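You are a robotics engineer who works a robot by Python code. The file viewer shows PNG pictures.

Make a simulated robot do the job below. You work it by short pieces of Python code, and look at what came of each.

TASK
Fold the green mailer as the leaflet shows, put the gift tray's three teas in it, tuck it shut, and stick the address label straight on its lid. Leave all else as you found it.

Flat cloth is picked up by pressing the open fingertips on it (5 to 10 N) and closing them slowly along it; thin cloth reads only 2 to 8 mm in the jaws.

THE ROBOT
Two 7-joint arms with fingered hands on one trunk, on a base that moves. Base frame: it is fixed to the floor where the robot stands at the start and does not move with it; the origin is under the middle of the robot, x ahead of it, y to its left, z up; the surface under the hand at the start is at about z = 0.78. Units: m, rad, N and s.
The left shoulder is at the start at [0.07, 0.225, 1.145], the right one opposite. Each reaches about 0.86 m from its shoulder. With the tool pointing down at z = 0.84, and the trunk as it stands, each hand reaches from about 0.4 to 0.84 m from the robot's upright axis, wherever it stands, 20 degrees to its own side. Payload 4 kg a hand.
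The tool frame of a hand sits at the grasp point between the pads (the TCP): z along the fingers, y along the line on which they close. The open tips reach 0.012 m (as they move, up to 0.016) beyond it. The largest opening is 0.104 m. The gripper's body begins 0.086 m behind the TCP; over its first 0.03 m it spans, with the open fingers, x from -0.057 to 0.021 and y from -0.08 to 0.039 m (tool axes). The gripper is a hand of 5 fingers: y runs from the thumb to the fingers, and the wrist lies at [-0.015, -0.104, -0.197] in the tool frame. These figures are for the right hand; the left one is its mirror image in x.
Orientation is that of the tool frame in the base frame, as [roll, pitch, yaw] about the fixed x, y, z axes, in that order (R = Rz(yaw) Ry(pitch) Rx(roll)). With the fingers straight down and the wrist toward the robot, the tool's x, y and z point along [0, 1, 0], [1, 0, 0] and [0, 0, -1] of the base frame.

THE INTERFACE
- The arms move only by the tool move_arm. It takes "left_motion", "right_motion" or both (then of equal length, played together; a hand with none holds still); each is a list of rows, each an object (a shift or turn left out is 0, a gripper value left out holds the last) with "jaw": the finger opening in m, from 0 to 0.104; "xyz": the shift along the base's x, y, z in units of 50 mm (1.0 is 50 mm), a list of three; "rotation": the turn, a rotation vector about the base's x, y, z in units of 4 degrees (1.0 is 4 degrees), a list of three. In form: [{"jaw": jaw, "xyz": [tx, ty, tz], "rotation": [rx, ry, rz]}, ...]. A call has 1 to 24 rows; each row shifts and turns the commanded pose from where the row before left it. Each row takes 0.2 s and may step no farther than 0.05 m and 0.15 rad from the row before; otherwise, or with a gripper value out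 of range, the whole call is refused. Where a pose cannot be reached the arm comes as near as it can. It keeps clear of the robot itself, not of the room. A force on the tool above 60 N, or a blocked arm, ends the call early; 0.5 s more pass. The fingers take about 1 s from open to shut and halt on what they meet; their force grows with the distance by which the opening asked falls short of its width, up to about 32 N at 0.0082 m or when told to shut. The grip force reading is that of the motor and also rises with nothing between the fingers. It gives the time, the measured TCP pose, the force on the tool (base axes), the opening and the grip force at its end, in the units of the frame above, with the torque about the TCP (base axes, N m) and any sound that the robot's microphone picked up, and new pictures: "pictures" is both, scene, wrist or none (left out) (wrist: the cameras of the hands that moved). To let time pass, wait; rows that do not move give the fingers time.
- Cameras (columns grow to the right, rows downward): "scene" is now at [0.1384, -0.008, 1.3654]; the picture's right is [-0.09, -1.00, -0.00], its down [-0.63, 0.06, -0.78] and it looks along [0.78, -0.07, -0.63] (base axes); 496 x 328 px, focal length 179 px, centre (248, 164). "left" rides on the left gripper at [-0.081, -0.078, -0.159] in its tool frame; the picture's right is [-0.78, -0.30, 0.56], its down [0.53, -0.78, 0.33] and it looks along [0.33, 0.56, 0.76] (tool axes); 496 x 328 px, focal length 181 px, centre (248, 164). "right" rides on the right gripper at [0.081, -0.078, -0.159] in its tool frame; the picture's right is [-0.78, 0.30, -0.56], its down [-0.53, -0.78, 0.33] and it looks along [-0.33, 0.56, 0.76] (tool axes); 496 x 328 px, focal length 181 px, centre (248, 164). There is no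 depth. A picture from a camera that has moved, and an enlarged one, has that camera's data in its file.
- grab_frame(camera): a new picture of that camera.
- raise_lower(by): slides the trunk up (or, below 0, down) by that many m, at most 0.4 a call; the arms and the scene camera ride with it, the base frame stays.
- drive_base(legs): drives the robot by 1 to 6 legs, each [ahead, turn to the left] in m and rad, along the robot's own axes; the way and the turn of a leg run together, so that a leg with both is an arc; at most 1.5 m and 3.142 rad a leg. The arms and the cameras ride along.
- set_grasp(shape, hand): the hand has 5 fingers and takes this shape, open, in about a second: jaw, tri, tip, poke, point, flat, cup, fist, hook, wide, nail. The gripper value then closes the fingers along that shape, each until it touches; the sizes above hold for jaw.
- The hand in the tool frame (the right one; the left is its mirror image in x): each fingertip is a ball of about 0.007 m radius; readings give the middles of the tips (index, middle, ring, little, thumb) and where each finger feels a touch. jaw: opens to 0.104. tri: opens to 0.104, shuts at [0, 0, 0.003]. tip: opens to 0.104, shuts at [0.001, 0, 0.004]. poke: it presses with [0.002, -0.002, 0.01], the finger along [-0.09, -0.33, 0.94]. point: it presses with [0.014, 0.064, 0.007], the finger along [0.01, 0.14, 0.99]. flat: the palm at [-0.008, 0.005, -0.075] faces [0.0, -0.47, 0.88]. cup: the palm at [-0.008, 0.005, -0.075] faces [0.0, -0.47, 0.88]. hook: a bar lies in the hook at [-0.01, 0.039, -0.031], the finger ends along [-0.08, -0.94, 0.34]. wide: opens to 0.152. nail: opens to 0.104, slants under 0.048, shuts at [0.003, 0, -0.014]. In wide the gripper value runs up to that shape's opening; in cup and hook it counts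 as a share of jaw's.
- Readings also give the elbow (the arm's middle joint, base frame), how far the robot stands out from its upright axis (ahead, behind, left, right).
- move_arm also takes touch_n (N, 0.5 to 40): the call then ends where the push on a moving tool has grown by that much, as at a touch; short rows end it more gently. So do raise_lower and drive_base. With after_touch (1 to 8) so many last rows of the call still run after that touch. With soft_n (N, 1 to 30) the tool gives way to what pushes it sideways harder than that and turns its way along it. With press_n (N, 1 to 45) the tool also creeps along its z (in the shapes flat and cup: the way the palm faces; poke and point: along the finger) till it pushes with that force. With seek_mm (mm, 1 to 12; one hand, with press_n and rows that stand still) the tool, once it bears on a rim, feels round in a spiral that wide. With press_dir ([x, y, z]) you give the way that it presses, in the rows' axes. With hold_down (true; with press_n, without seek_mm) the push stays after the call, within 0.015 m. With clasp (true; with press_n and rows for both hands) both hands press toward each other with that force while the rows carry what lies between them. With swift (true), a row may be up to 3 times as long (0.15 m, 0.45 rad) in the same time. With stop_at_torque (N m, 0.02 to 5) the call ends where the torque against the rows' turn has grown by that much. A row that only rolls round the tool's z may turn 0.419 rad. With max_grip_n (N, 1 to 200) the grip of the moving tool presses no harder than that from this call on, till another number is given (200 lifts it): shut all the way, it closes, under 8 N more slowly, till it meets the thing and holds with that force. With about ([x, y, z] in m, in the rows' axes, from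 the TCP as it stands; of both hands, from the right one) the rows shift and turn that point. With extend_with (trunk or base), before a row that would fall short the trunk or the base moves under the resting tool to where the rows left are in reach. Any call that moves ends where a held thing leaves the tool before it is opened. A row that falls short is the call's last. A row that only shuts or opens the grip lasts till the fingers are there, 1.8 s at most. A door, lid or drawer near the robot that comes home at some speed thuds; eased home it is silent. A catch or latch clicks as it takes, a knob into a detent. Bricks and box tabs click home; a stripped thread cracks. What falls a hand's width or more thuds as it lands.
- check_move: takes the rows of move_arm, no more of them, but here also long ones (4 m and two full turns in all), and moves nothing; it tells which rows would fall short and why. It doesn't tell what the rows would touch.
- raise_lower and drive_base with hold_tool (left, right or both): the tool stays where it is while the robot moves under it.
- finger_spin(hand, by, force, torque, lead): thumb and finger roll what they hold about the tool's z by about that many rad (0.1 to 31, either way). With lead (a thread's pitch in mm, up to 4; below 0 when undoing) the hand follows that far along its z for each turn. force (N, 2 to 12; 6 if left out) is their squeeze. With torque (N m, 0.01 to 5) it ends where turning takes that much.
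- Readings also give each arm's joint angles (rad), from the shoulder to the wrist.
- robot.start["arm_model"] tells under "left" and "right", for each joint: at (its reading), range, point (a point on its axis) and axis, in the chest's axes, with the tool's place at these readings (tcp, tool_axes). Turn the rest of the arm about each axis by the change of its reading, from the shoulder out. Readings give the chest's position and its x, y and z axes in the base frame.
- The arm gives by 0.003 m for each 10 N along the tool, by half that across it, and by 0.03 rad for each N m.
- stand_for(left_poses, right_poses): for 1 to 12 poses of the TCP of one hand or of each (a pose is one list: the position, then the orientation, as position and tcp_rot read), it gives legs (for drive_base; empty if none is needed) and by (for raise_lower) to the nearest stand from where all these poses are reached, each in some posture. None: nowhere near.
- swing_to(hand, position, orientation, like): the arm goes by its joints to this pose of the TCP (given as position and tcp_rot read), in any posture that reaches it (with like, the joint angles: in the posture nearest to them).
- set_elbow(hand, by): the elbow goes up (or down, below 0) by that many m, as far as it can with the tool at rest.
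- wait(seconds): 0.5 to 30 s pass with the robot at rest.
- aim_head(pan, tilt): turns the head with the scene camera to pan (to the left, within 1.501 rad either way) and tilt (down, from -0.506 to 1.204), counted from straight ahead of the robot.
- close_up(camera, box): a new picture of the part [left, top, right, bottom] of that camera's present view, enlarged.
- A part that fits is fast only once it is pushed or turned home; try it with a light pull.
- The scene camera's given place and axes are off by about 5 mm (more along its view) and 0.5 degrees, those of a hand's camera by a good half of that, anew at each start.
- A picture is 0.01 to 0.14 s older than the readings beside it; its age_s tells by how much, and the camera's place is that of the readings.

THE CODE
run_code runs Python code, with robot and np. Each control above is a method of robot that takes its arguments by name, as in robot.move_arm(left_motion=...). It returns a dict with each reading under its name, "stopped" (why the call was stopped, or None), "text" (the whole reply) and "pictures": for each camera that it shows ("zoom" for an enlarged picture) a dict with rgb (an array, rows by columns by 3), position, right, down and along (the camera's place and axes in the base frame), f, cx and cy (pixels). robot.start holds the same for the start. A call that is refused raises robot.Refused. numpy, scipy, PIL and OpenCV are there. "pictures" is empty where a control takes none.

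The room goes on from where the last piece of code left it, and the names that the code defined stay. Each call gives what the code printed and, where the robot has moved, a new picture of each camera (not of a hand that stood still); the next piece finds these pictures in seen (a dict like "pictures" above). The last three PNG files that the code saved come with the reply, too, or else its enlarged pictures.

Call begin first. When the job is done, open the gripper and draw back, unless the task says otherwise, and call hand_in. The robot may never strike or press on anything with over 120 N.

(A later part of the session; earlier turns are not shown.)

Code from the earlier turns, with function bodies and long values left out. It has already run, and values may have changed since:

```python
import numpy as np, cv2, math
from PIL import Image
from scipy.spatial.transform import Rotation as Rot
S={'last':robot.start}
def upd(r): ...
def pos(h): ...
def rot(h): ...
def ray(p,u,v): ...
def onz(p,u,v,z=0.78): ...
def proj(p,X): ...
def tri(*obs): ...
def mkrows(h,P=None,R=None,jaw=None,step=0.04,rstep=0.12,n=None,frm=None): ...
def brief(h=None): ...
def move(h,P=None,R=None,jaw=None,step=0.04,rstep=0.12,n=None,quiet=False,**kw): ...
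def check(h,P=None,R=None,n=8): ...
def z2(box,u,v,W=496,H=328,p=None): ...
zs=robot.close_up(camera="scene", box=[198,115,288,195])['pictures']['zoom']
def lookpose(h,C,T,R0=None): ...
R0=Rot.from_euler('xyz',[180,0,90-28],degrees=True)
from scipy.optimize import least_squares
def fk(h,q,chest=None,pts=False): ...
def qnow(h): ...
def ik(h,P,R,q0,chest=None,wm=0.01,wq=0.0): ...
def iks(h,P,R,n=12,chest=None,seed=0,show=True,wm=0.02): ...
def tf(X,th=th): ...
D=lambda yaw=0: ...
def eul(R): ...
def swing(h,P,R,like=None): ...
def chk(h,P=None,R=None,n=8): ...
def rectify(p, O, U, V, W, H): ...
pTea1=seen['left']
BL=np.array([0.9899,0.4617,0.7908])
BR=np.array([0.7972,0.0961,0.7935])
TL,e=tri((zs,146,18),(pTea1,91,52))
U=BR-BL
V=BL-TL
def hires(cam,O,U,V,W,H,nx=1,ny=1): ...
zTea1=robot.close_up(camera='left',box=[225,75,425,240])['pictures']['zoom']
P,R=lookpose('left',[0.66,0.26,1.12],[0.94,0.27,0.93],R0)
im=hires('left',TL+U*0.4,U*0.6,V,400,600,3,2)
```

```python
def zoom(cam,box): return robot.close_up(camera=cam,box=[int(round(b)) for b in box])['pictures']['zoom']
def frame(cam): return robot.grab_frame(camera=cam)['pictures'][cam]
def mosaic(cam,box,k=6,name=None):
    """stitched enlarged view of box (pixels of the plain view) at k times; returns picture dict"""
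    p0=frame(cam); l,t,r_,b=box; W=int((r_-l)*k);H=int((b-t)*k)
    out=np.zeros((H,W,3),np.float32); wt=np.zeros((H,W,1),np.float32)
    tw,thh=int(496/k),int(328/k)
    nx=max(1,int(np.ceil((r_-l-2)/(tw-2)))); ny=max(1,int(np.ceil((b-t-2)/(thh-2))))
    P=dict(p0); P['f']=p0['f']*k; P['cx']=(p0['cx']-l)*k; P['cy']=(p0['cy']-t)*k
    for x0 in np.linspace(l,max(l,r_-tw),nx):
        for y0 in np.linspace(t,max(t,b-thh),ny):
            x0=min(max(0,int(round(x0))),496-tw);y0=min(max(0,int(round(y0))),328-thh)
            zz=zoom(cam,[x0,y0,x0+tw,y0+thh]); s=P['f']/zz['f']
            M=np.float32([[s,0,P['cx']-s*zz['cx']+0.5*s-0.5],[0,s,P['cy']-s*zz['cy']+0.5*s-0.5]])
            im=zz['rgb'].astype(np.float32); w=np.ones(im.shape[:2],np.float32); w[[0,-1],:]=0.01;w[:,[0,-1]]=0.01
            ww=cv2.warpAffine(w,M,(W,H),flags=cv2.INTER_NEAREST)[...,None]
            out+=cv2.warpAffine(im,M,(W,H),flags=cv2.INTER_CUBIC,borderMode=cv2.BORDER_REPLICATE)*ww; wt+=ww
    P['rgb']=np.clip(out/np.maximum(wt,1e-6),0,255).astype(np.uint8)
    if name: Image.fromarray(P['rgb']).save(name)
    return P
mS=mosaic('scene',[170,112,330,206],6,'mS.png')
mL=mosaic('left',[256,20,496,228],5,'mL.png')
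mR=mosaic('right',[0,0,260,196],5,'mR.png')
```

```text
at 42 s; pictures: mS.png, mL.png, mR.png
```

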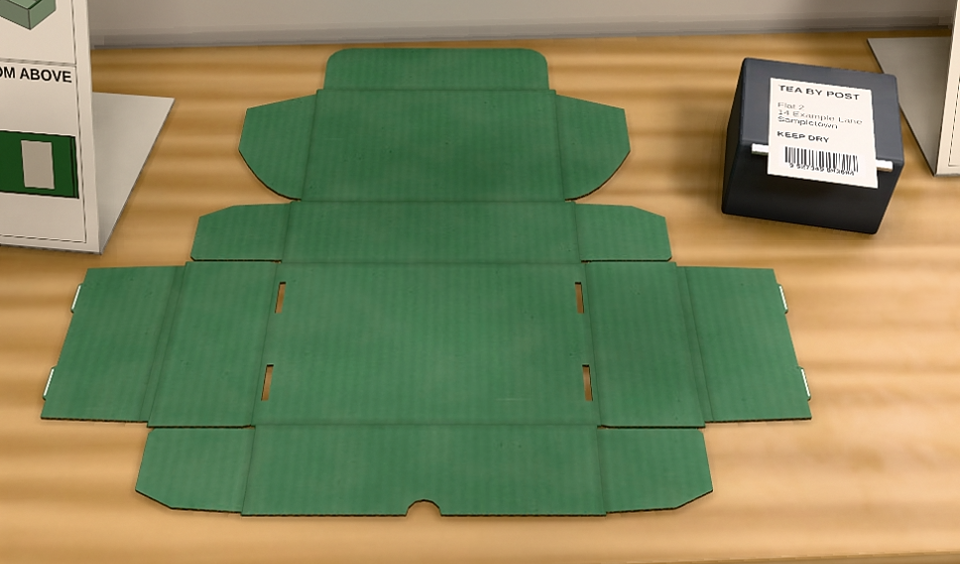

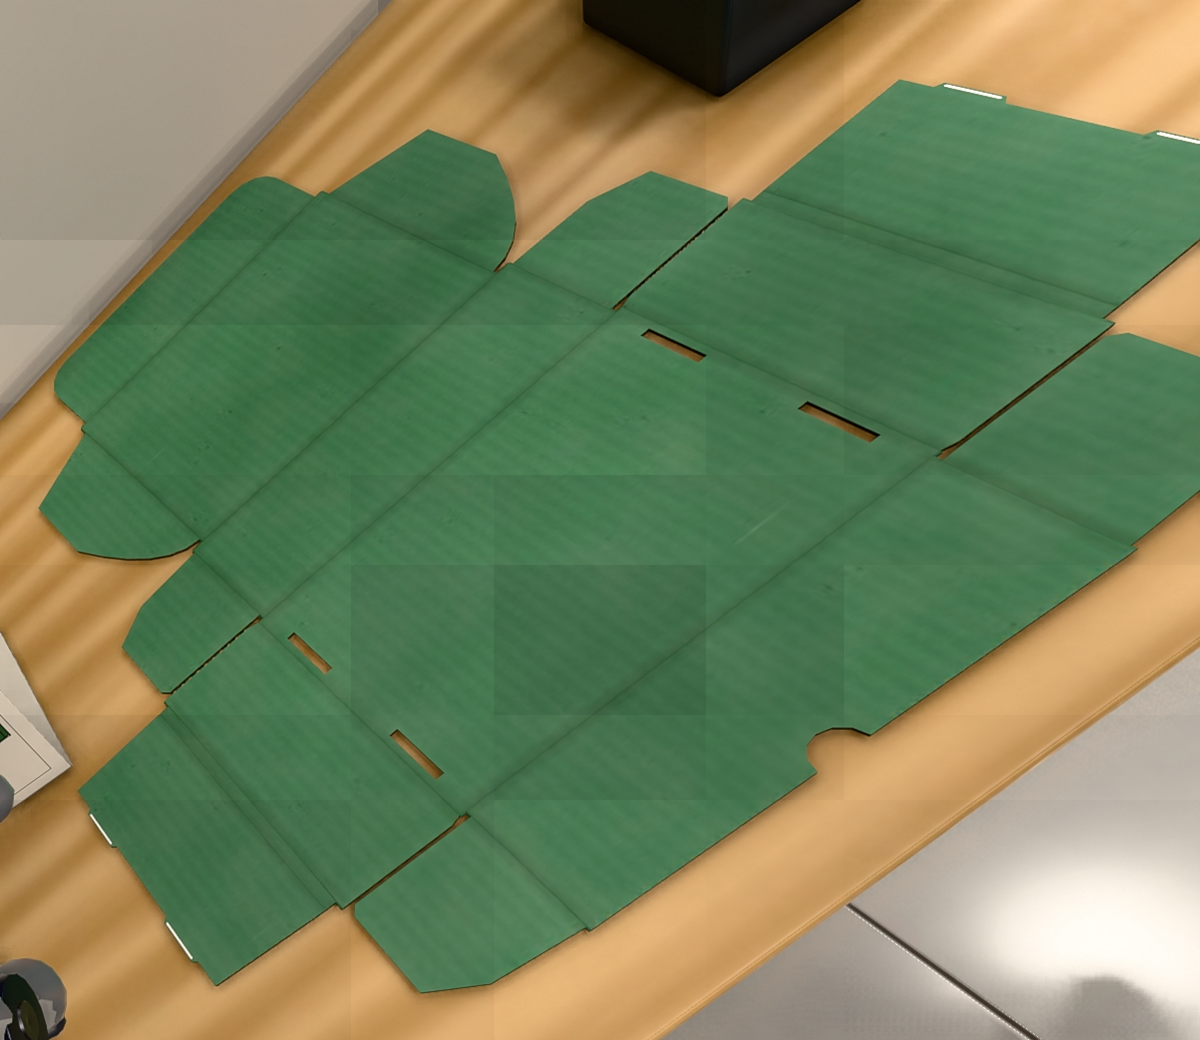

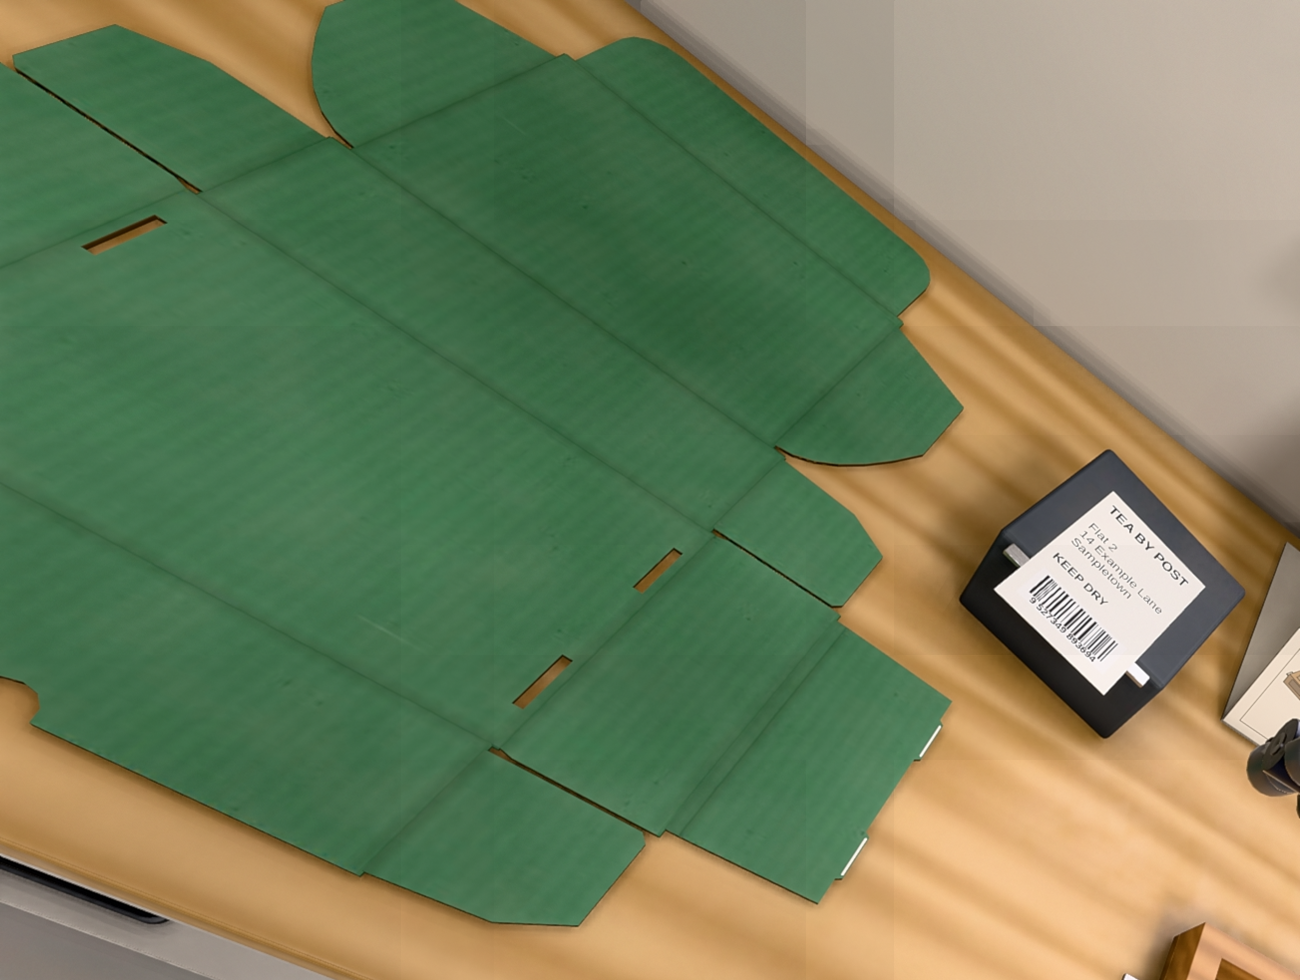

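```python
F={ # scene, left, right
'baseFL':((253,425),(467,816),None),
'baseFR':((601,427),(941,455),(492,748)),
'baseBL':((283,262),(261,618),(200,191)),
'baseBR':((579,262),(614,307),(714,531)),
'frontL':((241,514),(589,930),None),
'frontR':((607,515),(1137,548),(362,876)),
'notchR':((441,515),(871,735),(31,723)),
'backtopL':((289,201),(194,551),(328,137)),
'backtopR':((574,202),(510,263),(785,459)),
'lidL':((317,89),(82,431),(565,54)),
'lidR':((555,89),(322,192),(903,323)),
'dustL':((246,108),(39,509),None),
'dustR':((625,108),(428,129),(963,407)),
'sideLf':((41,418),(216,985),None),
'sideLb':((88,268),(78,791),None),
'sideRb':((773,268),(899,80),(951,701)),
'sideRf':((811,418),None,(818,903)),
'ridgeRf':((704,427),(1114,323),(661,836)),
'ridgeRb':((676,263),(744,198),(839,615)),
'ridgeLf':((148,426),(342,908),None),
'ridgeLb':((186,262),(164,703),None),
'earFR':((713,491),None,(580,925)),
'earFL':((136,490),(421,992),None),
'earBR':((665,217),(651,171),(882,557)),
'earBL':((199,216),(122,648),(115,25)),
'labTL':((770,78),None,(1114,492)),
'labTR':((871,89),None,(1204,583)),
'labBL':((767,174),None,(995,589)),
'labBR':((877,188),None,(1104,694)),
}
G={}
for n,v in F.items():
    obs=[(p,*x) for p,x in zip((mS,mL,mR),v) if x]
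    X,e=tri(*obs); G[n]=X; print(n,X,np.array(e))
```

```text
baseFL [0.6015 0.0232 0.7984] [0.0018 0.0018]
baseFR [ 0.5265 -0.1899  0.7872] [0.0022 0.003  0.0019]
baseBL [ 0.7466 -0.0329  0.7861] [0.0013 0.0036 0.0023]
baseBR [ 0.6679 -0.2421  0.7857] [0.0037 0.0028 0.0027]
frontL [0.5424 0.0447 0.7957] [0.0015 0.0015]
frontR [ 0.4659 -0.1661  0.7862] [0.0029 0.0033 0.0024]
notchR [ 0.5015 -0.0711  0.787 ] [0.0028 0.0032 0.0023]
backtopL [ 0.8065 -0.0554  0.7874] [0.0025 0.0032 0.0019]
backtopR [ 0.7286 -0.2646  0.7854] [0.003  0.0031 0.0024]
lidL [ 0.9392 -0.1135  0.7852] [0.0021 0.0045 0.0028]
lidR [ 0.8656 -0.3081  0.7855] [0.0025 0.0036 0.0025]
dustL [ 0.9202 -0.0463  0.7976] [0.0018 0.0018]
dustR [ 0.8187 -0.3521  0.7873] [0.0021 0.0032 0.0023]
sideLf [0.6581 0.1493 0.7956] [0.0014 0.0014]
sideLb [0.78   0.1026 0.798 ] [0.0016 0.0016]
sideRb [ 0.6095 -0.3705  0.7879] [0.0031 0.0031 0.0025]
sideRf [ 0.4883 -0.3263  0.7803] [0.0021 0.0021]
ridgeRf [ 0.5027 -0.2549  0.786 ] [0.0036 0.0034 0.003 ]
ridgeRb [ 0.6412 -0.307   0.7867] [0.0024 0.0029 0.0024]
ridgeLf [0.6271 0.0861 0.7954] [0.0017 0.0017]
ridgeLb [0.7637 0.0352 0.7949] [0.0017 0.0017]
earFR [ 0.4619 -0.2376  0.7807] [0.0019 0.0019]
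earFL [0.582  0.101  0.7955] [0.0015 0.0015]
earBR [ 0.6871 -0.3222  0.7869] [0.0028 0.003  0.0023]
earBL [0.8151 0.0149 0.7871] [0.0021 0.0034 0.0018]
labTL [ 0.7497 -0.4366  0.8447] [0.0006 0.0006]
labTR [ 0.705  -0.498   0.8497] [0.0002 0.0002]
labBL [ 0.649  -0.3727  0.8472] [0.001 0.001]
labBR [ 0.6082 -0.4379  0.847 ] [0.0014 0.0014]
at 42 s; pictures: none, as the robot has not moved
```

```python
WTH=np.radians(-20.5); WO=np.array([0.637,-0.111,0.0]); RW=Rot.from_euler('z',WTH)
def B(p): return RW.apply(np.array(p,float))+WO
def Wp(p): return RW.inv().apply(np.array(p,float)-WO)
def wpos(h): return Wp(pos(h))
def wrot(h): return RW.inv()*rot(h)
def wF(h): return RW.inv().apply(S[h+'_contact_force'])
def tips(h): return wpos(h)+wrot(h).apply(np.array(S[h+'_fingertips']))
def wb(h=None):
    for k in ([h] if h else ['left','right']):
        M=wrot(k).as_matrix()
        print(k,'Wp',np.round(wpos(k),4),'y',np.round(M[:,1],2),'z',np.round(M[:,2],2),'F',np.round(wF(k),1),'gap',S[k+'_finger_gap'],'g',S[k+'_grasp_force'],S[k+'_shape'],'q',np.round(qnow(k),2))
    ex=[l for l in S['text'].split('\n') if any(w in l.lower() for w in ('touch','sound','short','click','thud','heard','stop'))]
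    print('t',S['time_s'],'stopped:',S['stopped'],ex)
def wmove(h,P=None,R=None,quiet=False,**kw):
    r=move(h,None if P is None else B(P),None if R is None else RW*R,quiet=True,**kw)
    if not quiet: wb(h)
    return r
def wchk(h,P=None,R=None,n=8): return chk(h,None if P is None else B(P),None if R is None else RW*R,n)
def shape(h,s):
    r=upd(robot.set_grasp(shape=s,hand=h)); return r
for n,X in G.items(): print(n,Wp(X))
wb()
if wchk('right',[-0.08,-0.12,1.08],D(90)): wmove('right',[-0.08,-0.12,1.08],D(90))
```

```text
baseFL [-0.0802  0.1132  0.7984]
baseFR [-0.0759 -0.1126  0.7872]
baseBL [0.0754 0.1115 0.7861]
baseBR [ 0.0749 -0.112   0.7857]
frontL [-0.1431  0.1127  0.7957]
frontR [-0.1409 -0.1115  0.7862]
notchR [-0.1409 -0.0101  0.787 ]
backtopL [0.1392 0.1115 0.7874]
backtopR [ 0.1396 -0.1118  0.7854]
lidL [0.2839 0.1035 0.7852]
lidR [ 0.2831 -0.1046  0.7855]
dustL [0.2426 0.1598 0.7976]
dustR [ 0.2546 -0.1622  0.7873]
sideLf [-0.0714  0.2512  0.7956]
sideLb [0.0592 0.2502 0.798 ]
sideRb [ 0.0651 -0.2527  0.7879]
sideRf [-0.0639 -0.2538  0.7803]
ridgeRf [-0.0754 -0.1818  0.786 ]
ridgeRb [ 0.0726 -0.1822  0.7867]
ridgeLf [-0.0783  0.1812  0.7954]
ridgeLb [0.0675 0.1813 0.7949]
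earFR [-0.1197 -0.1799  0.7807]
earFL [-0.1258  0.1793  0.7955]
earBR [ 0.1209 -0.1802  0.7869]
earBL [0.1228 0.1803 0.7871]
labTL [ 0.2196 -0.2655  0.8447]
labTR [ 0.1992 -0.3387  0.8497]
labBL [ 0.1029 -0.2409  0.8472]
labBR [ 0.0875 -0.3163  0.847 ]
left Wp [-0.109   0.2228  1.0851] y [ 0.98 -0.18 -0.  ] z [-0.   -0.01 -1.  ] F [-0.4  0.   0.6] gap 0.0296 g 0.1 jaw q [ 1.61  1.13 -1.18  2.09  1.35 -1.47  0.77]
right Wp [-0.1363 -0.3258  1.0801] y [ 1.   -0.01 -0.  ] z [-0. -0. -1.] F [ 0.1 -0.2 -0.8] gap 0.1038 g 0.0 jaw q [ 1.46  1.27 -1.    2.18  1.31 -1.56  0.85]
t 41.8 stopped: None []
every row is in reach
right Wp [-0.0827 -0.1193  1.081 ] y [0. 1. 0.] z [-0.01  0.   -1.  ] F [-0.6  0.6  0.4] gap 0.1038 g 0.1 jaw q [ 1.46  0.59 -0.99  1.53  1.85 -1.56 -0.59]
t 45.1 stopped: None []
at 45 s; pictures: scene, right
```

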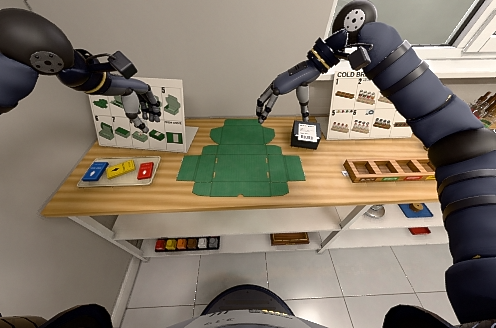

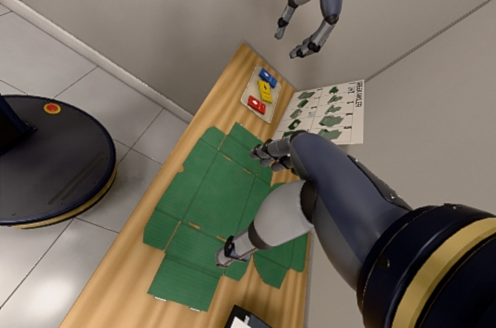

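```python
def Rw(ax,deg): return Rot.from_euler(ax,deg,degrees=True)
Rs=Rw('y',35)*D(90)
print(Rs.as_matrix().T)
if wchk('right',[-0.2,0.0,1.08],Rs): wmove('right',[-0.2,0.0,1.08],Rs)
upd(robot.aim_head(pan=0,tilt=0.7))
def sideview(h,label,y0=-0.13,y1=0.13,z0=-0.16,z1=0.03,ppm=2000,x=0.0):
    R=rot(h);P=pos(h); O=P+R.apply([x,y1,z0]);U=R.apply([0,y0-y1,0]);V=R.apply([0,0,z1-z0])
    W=int((y1-y0)*ppm);H=int((z1-z0)*ppm)
    im=hires('scene',O,U,V,W,H).copy()
    for y in np.arange(-0.12,0.121,0.02):
        u=int((y1-y)*ppm); cv2.line(im,(u,0),(u,H),(255,255,0) if abs(y)<1e-6 else (0,255,255),1); cv2.putText(im,'%d'%round(y*1000),(u+2,H-4),0,0.35,(255,0,0),1)
    for z in np.arange(-0.14,0.021,0.02):
        v=int((z-z0)*ppm); cv2.line(im,(0,v),(W,v),(255,255,0) if abs(z)<1e-6 else (0,255,255),1); cv2.putText(im,'%d'%round(z*1000),(2,v-2),0,0.35,(255,0,0),1)
    cv2.putText(im,label,(30,20),0,0.7,(255,0,0),2)
    return im
ims=[];TIPS={}
for s,j in [('jaw',None),('jaw',0.0),('tip',0.02),('nail',None),('nail',0.048),('nail',0.02),('nail',0.0),('point',None),('poke',None),('flat',None),('hook',None),('wide',None)]:
    if S['right_shape']!=s: shape('right',s)
    if j is not None: upd(robot.move_arm(right_motion=[{'jaw':j}]*2))
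    TIPS[(s,j)]=np.array(S['right_fingertips']); print(s,j,S['right_finger_gap'],S['right_fingertips'])
    ims.append(sideview('right','%s %s'%(s,j)))
Image.fromarray(np.vstack([np.hstack(ims[0:3]),np.hstack(ims[3:6])])).save('h1.png')
Image.fromarray(np.vstack([np.hstack(ims[6:9]),np.hstack(ims[9:12])])).save('h2.png')
```

```text
[[-0.8192  0.      0.5736]
 [ 0.      1.      0.    ]
 [-0.5736  0.     -0.8192]]
every row is in reach
right Wp [-0.2025  0.003   1.079 ] y [-0.    1.   -0.01] z [-0.57 -0.01 -0.82] F [ 0.2 -0.   0.5] gap 0.1038 g 0.1 jaw q [ 1.41  0.34 -1.06  1.52  2.13 -1.56 -0.09]
t 46.9 stopped: None []
jaw None 0.1038 [[0.0058, 0.0581, 0.0031], [-0.0115, 0.0596, 0.004], [-0.0276, 0.0586, -0.0005], [-0.0426, 0.0565, -0.0191], [0.0002, -0.0591, 0.002]]
jaw 0.0 0.0 [[0.0067, 0.0028, 0.004], [-0.0088, 0.0008, 0.0029], [-0.0265, 0.0038, 0.0004], [-0.0426, 0.0061, -0.0121], [0.0002, -0.0002, 0.0013]]
tip 0.02 0.0205 [[0.0004, 0.0169, 0.0047], [-0.0089, -0.0036, -0.0466], [-0.0248, -0.0072, -0.0548], [-0.036, -0.008, -0.0619], [-0.0002, -0.018, 0.0024]]
nail None 0.1026 [[-0.0002, 0.0566, 0.0034], [-0.0089, -0.0036, -0.0466], [-0.0248, -0.0072, -0.0548], [-0.036, -0.008, -0.0619], [-0.0001, -0.0589, 0.0026]]
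nail 0.048 0.0483 [[0.0011, 0.0307, -0.0135], [-0.0089, -0.0036, -0.0466], [-0.0248, -0.0072, -0.0548], [-0.036, -0.008, -0.0619], [0.001, -0.031, -0.0147]]
nail 0.02 0.0196 [[0.0032, 0.0177, -0.0138], [-0.0089, -0.0036, -0.0466], [-0.0246, -0.0067, -0.0564], [-0.0369, -0.0084, -0.0617], [0.0033, -0.0181, -0.0159]]
nail 0.0 0.0 [[0.0048, 0.003, -0.0137], [-0.0089, -0.0038, -0.0492], [-0.0247, -0.0074, -0.0582], [-0.0358, -0.0082, -0.0635], [0.0019, -0.0064, -0.0148]]
point None 0.0 [[0.0142, 0.064, -0.0004], [-0.0099, -0.0069, -0.0547], [-0.0251, -0.0099, -0.0583], [-0.0369, -0.0091, -0.0611], [0.0182, 0.0332, -0.0259]]
poke None 0.0 [[0.0028, 0.0049, 0.0038], [-0.0088, -0.0031, -0.0415], [-0.0257, -0.0067, -0.0511], [-0.0379, -0.008, -0.0573], [0.0105, 0.0011, -0.0391]]
flat None 0.096 [[0.009, 0.0895, -0.0175], [-0.0109, 0.1018, -0.015], [-0.032, 0.0897, -0.0152], [-0.0555, 0.0681, -0.0293], [0.0423, 0.0532, -0.0451]]
hook None 0.0402 [[0.008, 0.0361, -0.0142], [-0.0113, 0.0398, -0.008], [-0.0286, 0.0337, -0.0141], [-0.0482, 0.0268, -0.0278], [0.0473, 0.0499, -0.0432]]
wide None 0.1277 [[0.006, 0.0818, -0.0145], [-0.0114, 0.0779, -0.011], [-0.0268, 0.076, -0.0134], [-0.0458, 0.0739, -0.0341], [0.005, -0.0783, -0.0098]]
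at 67 s; pictures: scene, right, h1.png, h2.png
```

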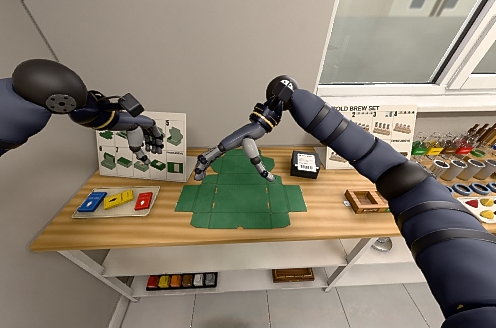

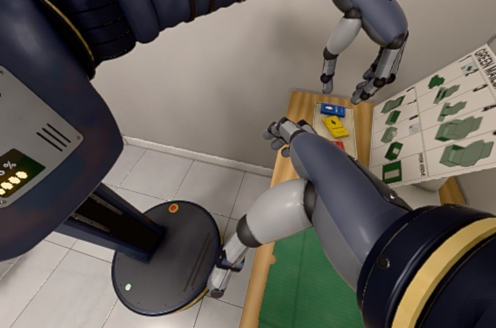

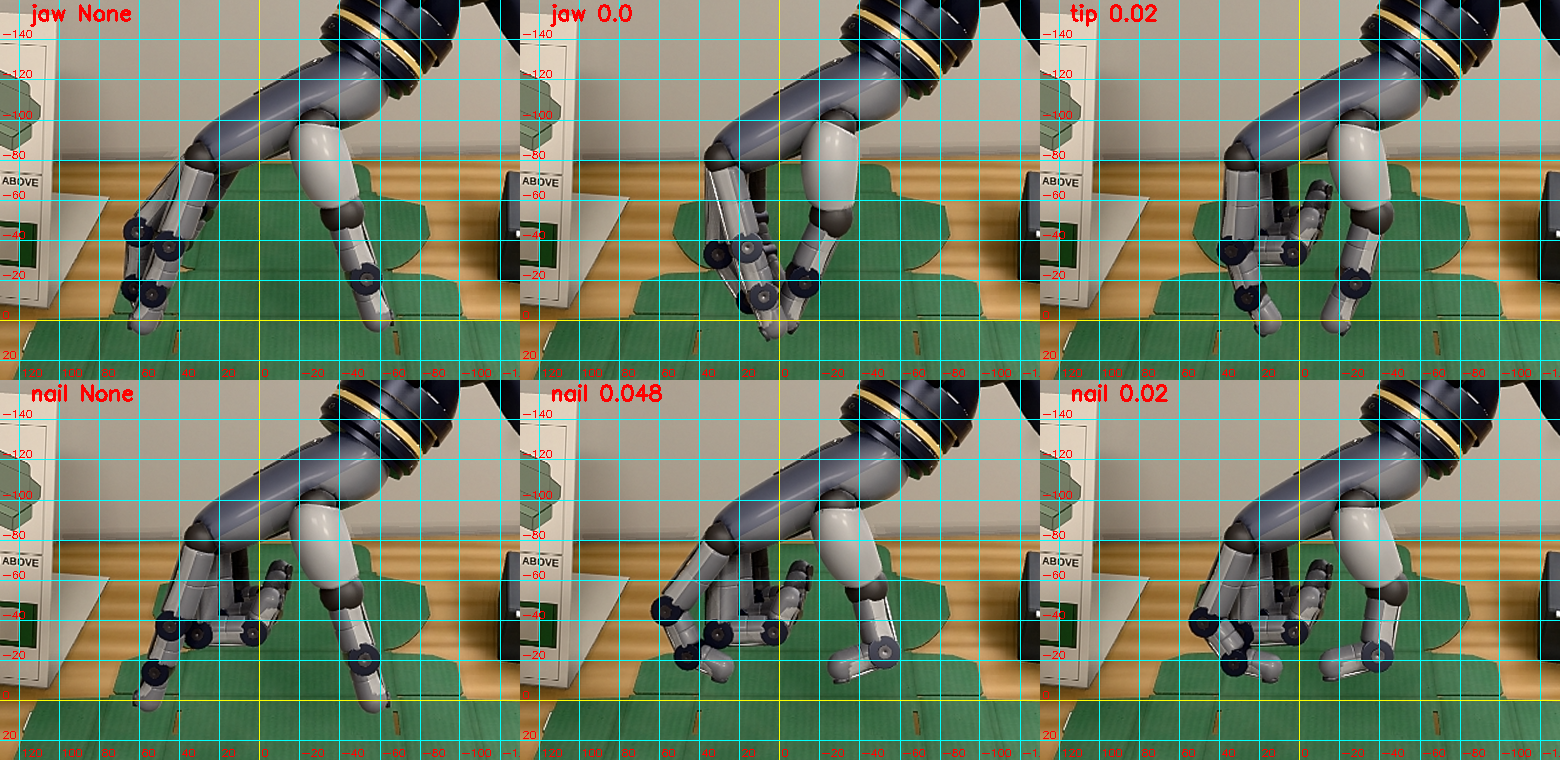

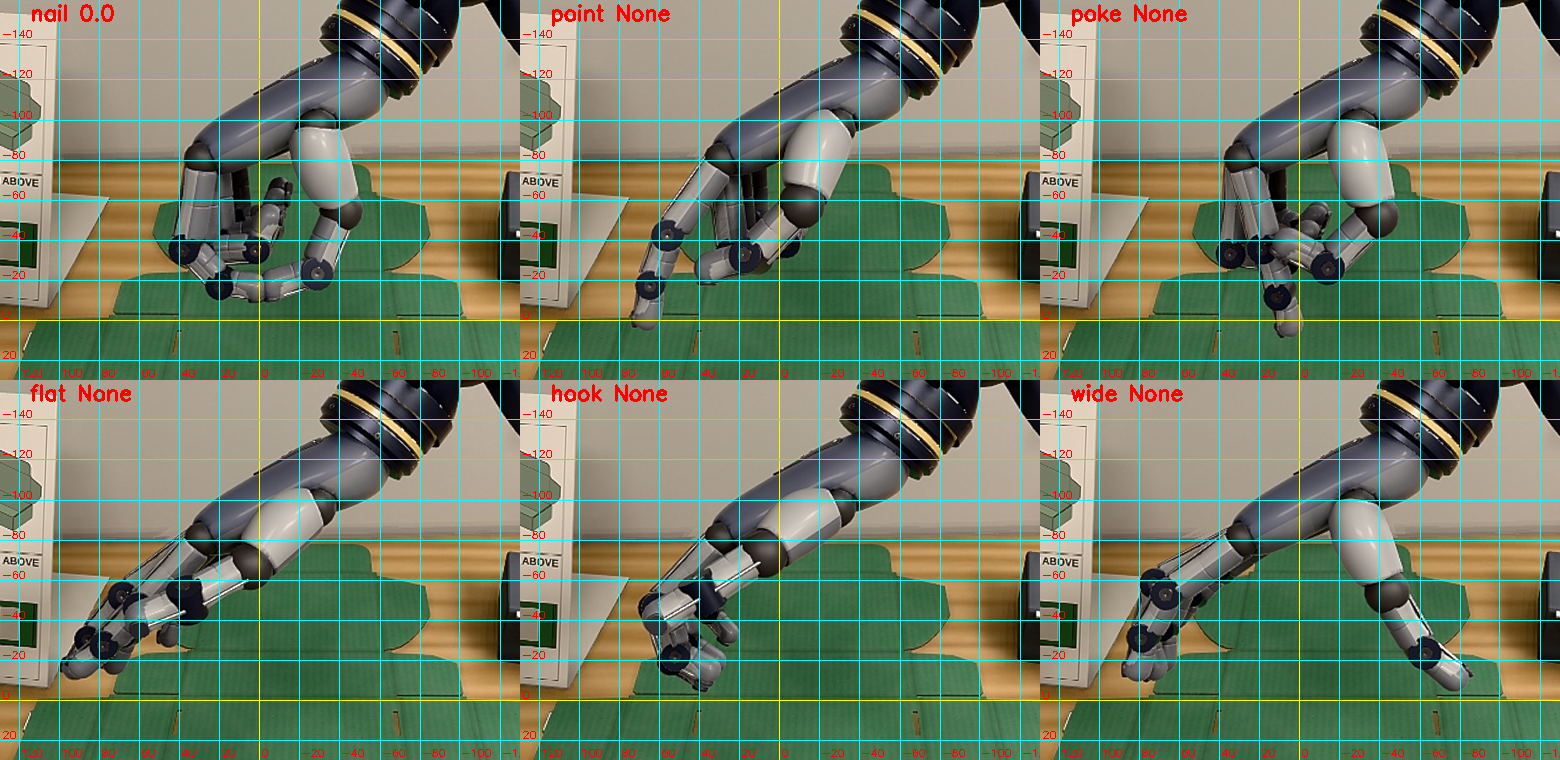

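```python
shape('right','jaw')
def green(rgb):
    a=rgb.astype(np.float32); return (a[...,1]>a[...,0]*1.12+3)
FE={}
for n,(u,v) in dict(sLb=(280.5,297.5),sLf=(267,382.5),sRb=(579,298),sRf=(587.5,383),tLb=(76,298),tLf=(50,383),tRb=(783,298),tRf=(806,383)).items():
    FE[n]=onz(mS,u,v,0.785); print(n,Wp(FE[n]))
def detect(cam,n,p0):
    c=proj(p0,FE[n]); d=np.linalg.norm(FE[n]-p0['position'])
    if (FE[n]-p0['position'])@p0['along']<0.05 or not(20<c[0]<476 and 20<c[1]<308): return None
    l=int(np.clip(c[0]-41,0,496-82));t=int(np.clip(c[1]-27,0,328-54))
    zz=zoom(cam,[l,t,l+82,t+54])
    O=FE[n]+RW.apply([0.03,0.02,0]);U=RW.apply([0,-0.04,0]);V=RW.apply([-0.06,0,0])
    im=rectify(zz,O,U,V,160,240); a=im.astype(np.float32)
    if n[0]=='s': m=~green(im)
    else: m=(a[...,2]>150)&(a[...,2]>0.75*a[...,0])
    nl,lab,st,ce=cv2.connectedComponentsWithStats(m.astype(np.uint8))
    best=None
    for i in range(1,nl):
        x,y,w,h_,A=st[i]
        if 85<h_<150 and w<45 and x>0 and y>0 and x+w<160 and y+h_<240 and A>300: best=i
    if best is None: return None
    X=O+U*ce[best][0]/160+V*ce[best][1]/240
    o=np.array(zz['position']); M=np.array([zz['right'],zz['down'],zz['along']]); dc=M@(X-o)
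    return dict(cam=cam,n=n,o=o,M=M,uv=dc[:2]/dc[2],X=X)
OBS=[]
def collect(cam):
    p0=frame(cam); got=[d for d in (detect(cam,n,p0) for n in FE) if d]; OBS.extend(got)
    print(cam,[(d['n'],np.round((Wp(d['X'])-Wp(FE[d['n']]))[:2]*1000,1).tolist()) for d in got])
for P,R in [([-0.1,-0.2,1.0],D(30)),([-0.1,-0.25,0.93],D(0)),([-0.12,-0.12,0.95],D(60)),([0.0,-0.1,1.0],D(90)),([-0.15,-0.3,1.05],D(15))]:
    if wchk('right',P,R): wmove('right',P,R,quiet=True); collect('right')
collect('scene'); wb()
```

```text
sLb [0.0426 0.1096 0.785 ]
sLf [-0.0345  0.1102  0.785 ]
sRb [ 0.0411 -0.106   0.785 ]
sRf [-0.036  -0.1061  0.785 ]
tLb [0.0428 0.2572 0.785 ]
tLf [-0.0342  0.2565  0.785 ]
tRb [ 0.0404 -0.2532  0.785 ]
tRf [-0.0367 -0.2534  0.785 ]
every row is in reach
right [('sLb', [-2.0, 0.0]), ('sLf', [-2.7, -0.5]), ('sRb', [-1.2, -2.0]), ('sRf', [-1.9, -1.7]), ('tLb', [-1.6, 1.2]), ('tLf', [-2.5, 1.8]), ('tRb', [-0.6, -2.8]), ('tRf', [-1.2, -2.5])]
every row is in reach
right [('sRb', [0.1, -2.0]), ('sRf', [-0.6, -1.6]), ('tRb', [0.1, -2.8]), ('tRf', [-0.5, -2.2])]
every row is in reach
right [('sLb', [-1.7, 1.0]), ('sLf', [-2.3, 0.7]), ('sRf', [-2.1, -1.2]), ('tLb', [-0.9, 3.3]), ('tLf', [-1.8, 4.2]), ('tRb', [-1.3, -2.5]), ('tRf', [-1.8, -2.0])]
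every row is in reach
right [('sLb', [-2.3, -2.3]), ('sLf', [-2.7, -2.6]), ('sRb', [-1.3, -4.2]), ('sRf', [-2.0, -3.8]), ('tLb', [-2.2, -1.2]), ('tLf', [-2.8, -0.2]), ('tRf', [-1.7, -4.7])]
every row is in reach
right [('sLb', [-0.5, 4.0]), ('sLf', [-1.7, 3.3]), ('sRb', [0.1, 0.2]), ('sRf', [-1.3, 0.3]), ('tRb', [0.8, -1.6]), ('tRf', [-0.7, -1.2])]
scene [('sLb', [2.0, 0.8]), ('sLf', [1.9, 0.5]), ('sRb', [2.4, 0.2]), ('sRf', [2.2, 0.6]), ('tLb', [3.0, 1.0]), ('tLf', [2.8, 2.0]), ('tRb', [2.7, -0.0]), ('tRf', [2.5, 0.4])]
left Wp [-0.1085  0.2217  1.0856] y [ 0.98 -0.18 -0.  ] z [-0.   -0.01 -1.  ] F [-0.4 -0.6 -0.3] gap 0.0296 g 0.0 jaw q [ 1.64  1.12 -1.17  2.08  1.37 -1.5   0.76]
right Wp [-0.1489 -0.2992  1.0485] y [0.97 0.25 0.  ] z [ 0.  0. -1.] F [-0.3 -1.1  0.5] gap 0.1042 g 0.1 jaw q [ 1.51  1.32 -1.12  2.21  1.4  -1.36  0.65]
t 78.9 stopped: None []
at 79 s; pictures: scene, right, 192_zoom.png, 193_zoom.png, 194_zoom.png
```

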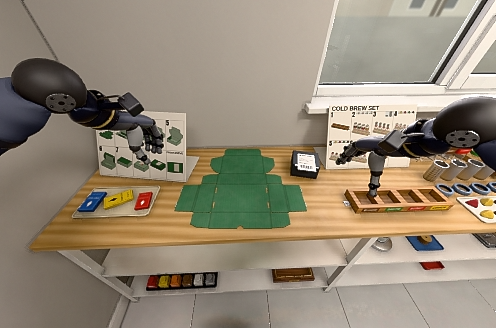

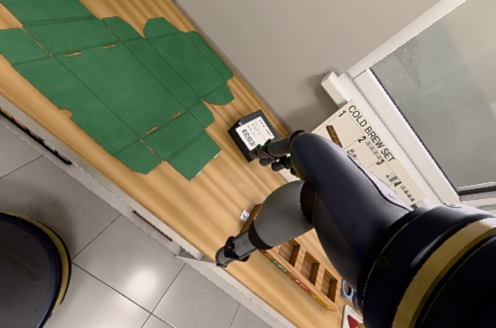

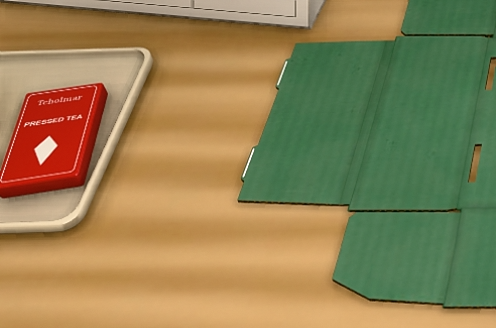

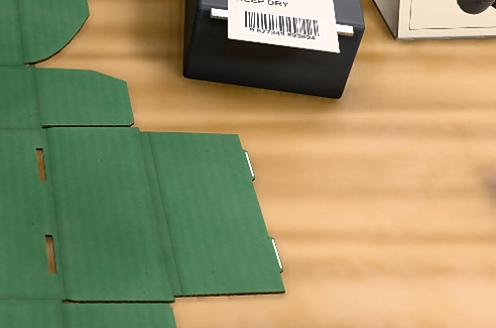

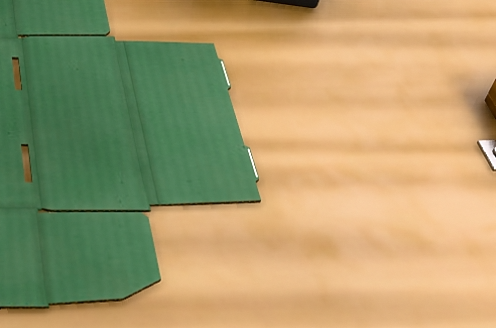

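```python
for P,R in [([-0.1,0.2,1.0],D(-30)),([-0.1,0.22,0.93],D(0)),([-0.12,0.12,0.95],D(-60)),([0.0,0.1,1.0],D(-90)),([-0.05,0.0,0.92],D(-90)),([-0.15,0.28,1.05],D(-15))]:
    if wchk('left',P,R): wmove('left',P,R,quiet=True); collect('left')
for pa,ti in [(0.4,0.7),(-0.4,1.1),(0,1.1),(0,0.85)]:
    upd(robot.aim_head(pan=pa,tilt=ti)); collect('scene')
names=list(FE); cams=['scene','left','right']
def res(x):
    X=x[:24].reshape(8,3); out=[]
    for d in OBS:
        c=x[24+6*cams.index(d['cam']):][:6]
        M=Rot.from_rotvec(c[3:]).as_matrix()@d['M']; o=d['o']+d['M'].T@c[:3]
        dc=M@(X[names.index(d['n'])]-o); out+=list((dc[:2]/dc[2]-d['uv'])/0.002)
    for i in range(3):
        c=x[24+6*i:][:6]; k=1 if i==0 else 0.6
        out+=list(c[:3]/(0.005*k))+list(c[3:]/(0.009*k))
    return np.array(out)
x0=np.r_[np.array([FE[n] for n in names]).ravel(),np.zeros(18)]
s=least_squares(res,x0,loss='soft_l1'); print(np.std(res(x0)),np.std(res(s.x)))
for n,X in zip(names,s.x[:24].reshape(8,3)): print(n,Wp(X))
CAL={c:s.x[24+6*i:][:6] for i,c in enumerate(cams)}; print(CAL)
Image.fromarray(frame('left')['rgb']).save('a.png')
```

```text
every row is in reach
left [('sLb', [-7.0, 1.4]), ('sLf', [-7.1, 1.2]), ('sRb', [-6.7, 0.9]), ('sRf', [-6.9, 1.2]), ('tLb', [-6.5, 1.3]), ('tRb', [-6.9, 0.4]), ('tRf', [-6.8, 0.7])]
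every row is in reach
left [('sLb', [-4.6, -2.0]), ('sLf', [-4.9, -2.2]), ('sRb', [-3.8, -3.4]), ('tLb', [-3.7, -1.6]), ('tLf', [-4.1, -0.5])]
every row is in reach
left [('sLf', [-4.9, 2.1]), ('sRb', [-4.5, 1.1]), ('sRf', [-5.0, 1.5]), ('tLb', [-3.3, 3.1]), ('tLf', [-3.9, 4.3]), ('tRb', [-4.8, 0.5]), ('tRf', [-5.1, 0.8])]
every row is in reach
left [('sLb', [-1.1, 5.5]), ('sLf', [-1.8, 5.6]), ('sRb', [-1.8, 4.7]), ('sRf', [-2.3, 5.5]), ('tRb', [-2.8, 4.8]), ('tRf', [-3.0, 5.8])]
every row is in reach
left [('sLf', [-3.3, 3.5]), ('sRf', [-3.3, 2.7]), ('tRb', [-2.8, 1.4]), ('tRf', [-3.3, 1.9])]
every row is in reach
left [('sLb', [-5.9, 0.7]), ('sLf', [-6.2, 0.5]), ('sRb', [-5.5, -0.5]), ('sRf', [-6.0, -0.3]), ('tLb', [-4.6, 1.0]), ('tLf', [-5.3, 2.1])]
scene [('sLb', [-0.5, 3.5]), ('sLf', [-0.6, 3.1]), ('sRb', [0.2, 3.0]), ('sRf', [-0.1, 3.3]), ('tLb', [0.6, 3.5]), ('tLf', [0.3, 4.5]), ('tRb', [0.5, 2.6]), ('tRf', [0.8, 2.9])]
scene [('sLb', [-2.1, -2.7]), ('sLf', [-2.0, -2.9]), ('sRb', [-2.0, -2.3]), ('sRf', [-2.0, -1.9]), ('tLb', [-0.6, -2.9]), ('tLf', [-1.1, -1.8]), ('tRb', [-1.9, -2.0]), ('tRf', [-1.7, -1.4])]
scene [('sLb', [-3.3, -0.6]), ('sLf', [-2.9, -0.9]), ('sRb', [-3.0, -0.1]), ('sRf', [-3.0, 0.3]), ('tLb', [-2.0, -1.2]), ('tLf', [-2.2, -0.1]), ('tRb', [-2.9, 0.3]), ('tRf', [-2.4, 0.8])]
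scene [('sLb', [-0.2, 0.3]), ('sLf', [0.2, 0.0]), ('sRb', [0.2, 0.1]), ('sRf', [0.1, 0.5]), ('tLb', [1.2, 0.3]), ('tLf', [0.9, 1.3]), ('tRb', [0.4, 0.1]), ('tRf', [0.6, 0.5])]
3.1039174138245165 0.5781335406617168
sLb [0.0449 0.1095 0.7817]
sLf [-0.0337  0.11    0.7817]
sRb [ 0.0429 -0.11    0.7827]
sRf [-0.0356 -0.1093  0.7828]
tLb [0.0465 0.259  0.7811]
tLf [-0.0317  0.2597  0.7807]
tRb [ 0.0407 -0.2583  0.7846]
tRf [-0.0372 -0.2579  0.7846]
{'scene': array([ 0.0006,  0.0014, -0.008 , -0.0008, -0.0026,  0.0011]), 'left': array([-0.003 ,  0.0007,  0.0022, -0.0076,  0.0014,  0.002 ]), 'right': array([-0.0002, -0.0007,  0.001 ,  0.0064, -0.0045, -0.0011])}
at 94 s; pictures: scene, left, a.png
```

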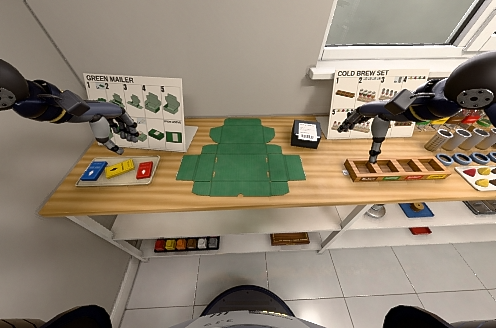

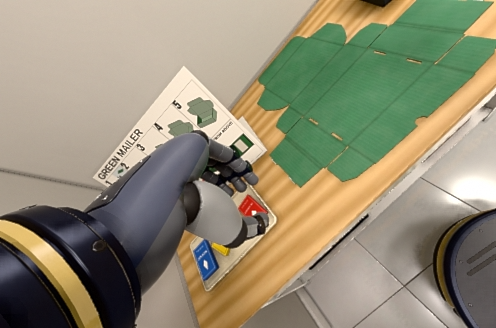

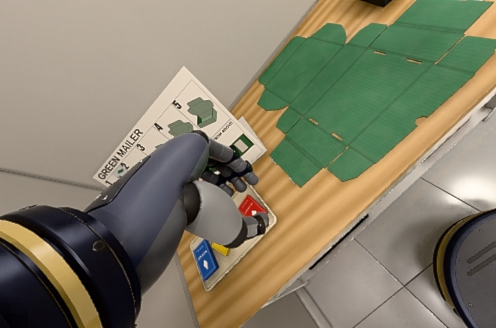

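```python
def cal(p,cam):
    p=dict(p); c=CAL[cam]; M0=np.array([p['right'],p['down'],p['along']])
    M=Rot.from_rotvec(c[3:]).as_matrix()@M0; p['position']=np.array(p['position'])+M0.T@c[:3]
    p['right'],p['down'],p['along']=M; return p
def zoom(cam,box): return cal(robot.close_up(camera=cam,box=[int(round(b)) for b in box])['pictures']['zoom'],cam)
def frame(cam): return cal(robot.grab_frame(camera=cam)['pictures'][cam],cam)
def wonz(p,u,v,z=0.782): return Wp(onz(p,u,v,z))
def wproj(p,X): return proj(p,B(X))
def wtri(*o): X,e=tri(*o); return Wp(X),np.array(e)
def look(cam,X,half=0.1,name=None,k=None):
    """enlarged picture round W point X"""
    p0=frame(cam); c=wproj(p0,X); d=(B(X)-p0['position'])@p0['along']; hw=max(41,half*p0['f']/d); hh=hw*328/496
    hw=min(hw,248);hh=min(hh,164)
    l=int(np.clip(c[0]-hw,0,496-2*hw));t=int(np.clip(c[1]-hh,0,328-2*hh)); box=[l,t,int(l+2*hw),int(t+2*hh)]
    if k is None: k=min(6,992/(2*hw))
    return mosaic(cam,box,k,name or (cam+'.png'))
def wrel(h,d,R=None,**kw): return wmove(h,wpos(h)+np.array(d),R,**kw)
def jaw(h,j,n=2,**kw): return upd(robot.move_arm(**{h+'_motion':[{'jaw':float(j)}]*n},**kw))
ok=wchk('left',[0.02,0.035,0.90],D(-70))
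wmove('left',[0.02,0.035,0.90],D(-70),jaw=0.1)
wmove('left',[0.02,0.035,0.815],D(-70))
r=wrel('left',[0,0,-0.035],touch_n=2,step=0.003)
print(r['text']); print(tips('left'))
```

```text
every row is in reach
left Wp [0.0193 0.035  0.9021] y [ 0.34 -0.94  0.  ] z [-0.01 -0.   -1.  ] F [-0.7  0.1 -0.2] gap 0.0978 g 0.0 jaw q [ 1.34  0.49 -1.32  1.27  1.66 -1.07 -0.54]
t 96.6 stopped: None []
left Wp [0.0198 0.0354 0.8143] y [ 0.34 -0.94  0.01] z [ 0.01 -0.   -1.  ] F [ 0.5 -0.9 -0.7] gap 0.0978 g 0.1 jaw q [ 1.22  0.46 -1.37  1.19  1.64 -0.94 -0.64]
t 97.7 stopped: None []
left Wp [0.0214 0.0346 0.7939] y [ 0.34 -0.94  0.01] z [ 0.01 -0.01 -1.  ] F [-0.1  0.7  0.8] gap 0.0977 g 0.1 jaw q [ 1.19  0.44 -1.37  1.16  1.63 -0.91 -0.68]
t 100.0 stopped: stopped in row 9 (left hand): the force on the tool changed by as much as was asked; the commanded pose now lies on the row's line, as far along as the tool got ['left_touch: [-, [0.0072, 0.0605, 0.0113], -, -, -]', "stopped in row 9 (left hand): the force on the tool changed by as much as was asked; the commanded pose now lies on the row's line, as far along as the tool got"]
time_s: 100.0
left_position: [0.6692, -0.0861, 0.7939]
left_tcp_rot: [3.134, -0.006, -0.011]
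left_contact_force: [0.2, 0.7, 0.8]
left_moment: [-0.03, 0.01, 0.04]
left_finger_gap: 0.0977
left_grasp_force: 0.1
left_shape: jaw
left_fingertips: [[-0.0054, 0.0561, 0.0049], [0.0108, 0.0561, 0.0045], [0.0278, 0.057, 0.0001], [0.0429, 0.0556, -0.0175], [-0.0001, -0.0568, 0.0019]]
left_touch: [-, [0.0072, 0.0605, 0.0113], -, -, -]
left_joint angles: [1.187, 0.442, -1.367, 1.155, 1.628, -0.913, -0.675]
left_elbow: [0.5145, 0.2781, 1.0329]
right_position: [0.3926, -0.3401, 1.0487]
right_tcp_rot: [3.139, -0.004, 1.472]
right_contact_force: [-0.1, -1.0, 0.2]
right_moment: [0.01, 0.02, 0.05]
right_finger_gap: 0.1042
right_grasp_force: 0.0
right_shape: jaw
right_fingertips: [[0.0066, 0.0587, 0.0032], [-0.0109, 0.0592, 0.004], [-0.0269, 0.0601, -0.0006], [-0.0426, 0.0554, -0.0183], [0.0005, -0.059, 0.0023]]
right_joint angles: [1.538, 1.316, -1.154, 2.21, 1.414, -1.36, 0.644]
right_elbow: [0.0304, -0.4845, 1.1445]
left joints allow a turn about the tool's z of: [0.698, -2.967]
trunk travel left (down, up): [-0.636, 0.304]
robot x, y, heading: [0.0574, 0.08, -0.364]
stands out: [0.696, 0.27, 0.423, 0.612]
chest position: [0.0607, 0.0812, 1.1402]
chest axes: [[0.9347, -0.3555, 0.0], [0.3555, 0.9347, 0.0001], [-0.0001, -0.0001, 1.0]]
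head pan, tilt: [0.0, 0.85]
stopped in row 9 (left hand): the force on the tool changed by as much as was asked; the commanded pose now lies on the row's line, as far along as the tool got
[[ 0.0355 -0.02    0.7894]
 [ 0.0507 -0.0145  0.7899]
 [ 0.067  -0.0096  0.7944]
 [ 0.0805 -0.003   0.8121]
 [ 0.0021  0.088   0.7916]]
at 100 s; pictures: scene, left
```

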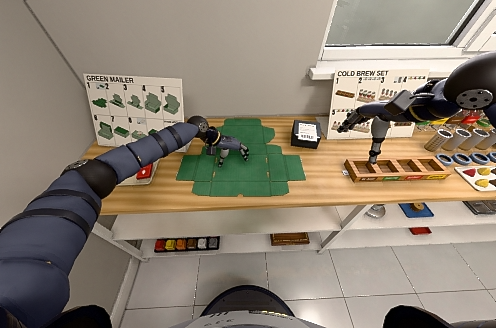

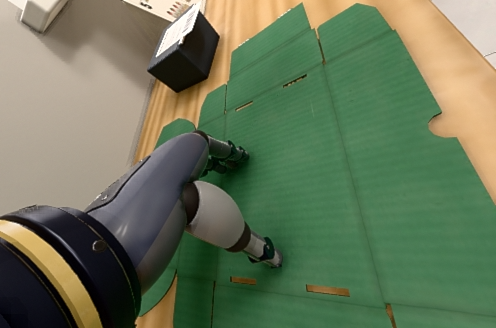

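```python
wmove('left',None,Rot.from_rotvec(np.radians(1.3)*wrot('left').apply([-1,0,0]))*wrot('left')); print(tips('left'))
r=upd(robot.move_arm(left_motion=[{}]*5,press_n=10,hold_down=True)); wb('left'); print(tips('left'))
WO=B([0.0046,0,0]); WTH=WTH-0.010; RW=Rot.from_euler('z',WTH)
def plan(p,x0,x1,y0,y1,z=0.7826,ppm=2000,grid=0.02,name=None):
    O=B([x1,y1,z]);U=RW.apply([0,y0-y1,0]);V=RW.apply([x0-x1,0,0]);W=int(round((y1-y0)*ppm));H=int(round((x1-x0)*ppm))
    im=rectify(p,O,U,V,W,H).copy(); ov=im.copy()
    if grid:
        for y in np.arange(np.ceil(y0/grid)*grid,y1,grid):
            u=int(round((y1-y)*ppm)); cv2.line(ov,(u,0),(u,H),(255,255,255),1); cv2.putText(im,'%d'%round(y*1000),(u+2,H-4),0,0.35,(0,0,255),1);cv2.putText(ov,'%d'%round(y*1000),(u+2,H-4),0,0.35,(0,0,255),1)
        for x in np.arange(np.ceil(x0/grid)*grid,x1,grid):
            v=int(round((x1-x)*ppm)); cv2.line(ov,(0,v),(W,v),(255,255,255),1); cv2.putText(im,'%d'%round(x*1000),(2,v-2),0,0.35,(0,0,255),1);cv2.putText(ov,'%d'%round(x*1000),(2,v-2),0,0.35,(0,0,255),1)
        im=cv2.addWeighted(im,0.7,ov,0.3,0)
    if name: Image.fromarray(im).save(name)
    return im
mSc=cal(mS,'scene'); mRc=cal(mR,'right'); mLc=cal(mL,'left')
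plan(mSc,-0.2,0.4,-0.3,0.3,name='p1.png'); plan(mRc,-0.2,0.4,-0.3,0.3,name='p2.png');
```

```text
left Wp [0.0207 0.0357 0.7948] y [ 0.34 -0.94  0.03] z [ 0.02 -0.02 -1.  ] F [-0.4  0.9  0.3] gap 0.0983 g 0.0 jaw q [ 1.18  0.46 -1.36  1.17  1.63 -0.9  -0.68]
t 100.6 stopped: None []
[[ 0.0348 -0.019   0.7915]
 [ 0.0499 -0.0148  0.7915]
 [ 0.0662 -0.0084  0.7966]
 [ 0.0797 -0.0015  0.8142]
 [ 0.0013  0.089   0.7913]]
left Wp [0.0215 0.0343 0.791 ] y [ 0.34 -0.94  0.03] z [ 0.02 -0.03 -1.  ] F [-0.   0.9 11.3] gap 0.096 g 0.2 jaw q [ 1.17  0.45 -1.35  1.16  1.63 -0.89 -0.69]
t 102.1 stopped: None ['left_touch: [-, [0.0076, 0.0592, 0.0109], -, -, [-0.0007, -0.0602, 0.007]]']
[[ 0.0356 -0.0204  0.7878]
 [ 0.052  -0.0158  0.789 ]
 [ 0.067  -0.0098  0.793 ]
 [ 0.0804 -0.0029  0.8108]
 [ 0.0011  0.0901  0.7865]]
at 102 s; pictures: scene, p1.png, p2.png
```

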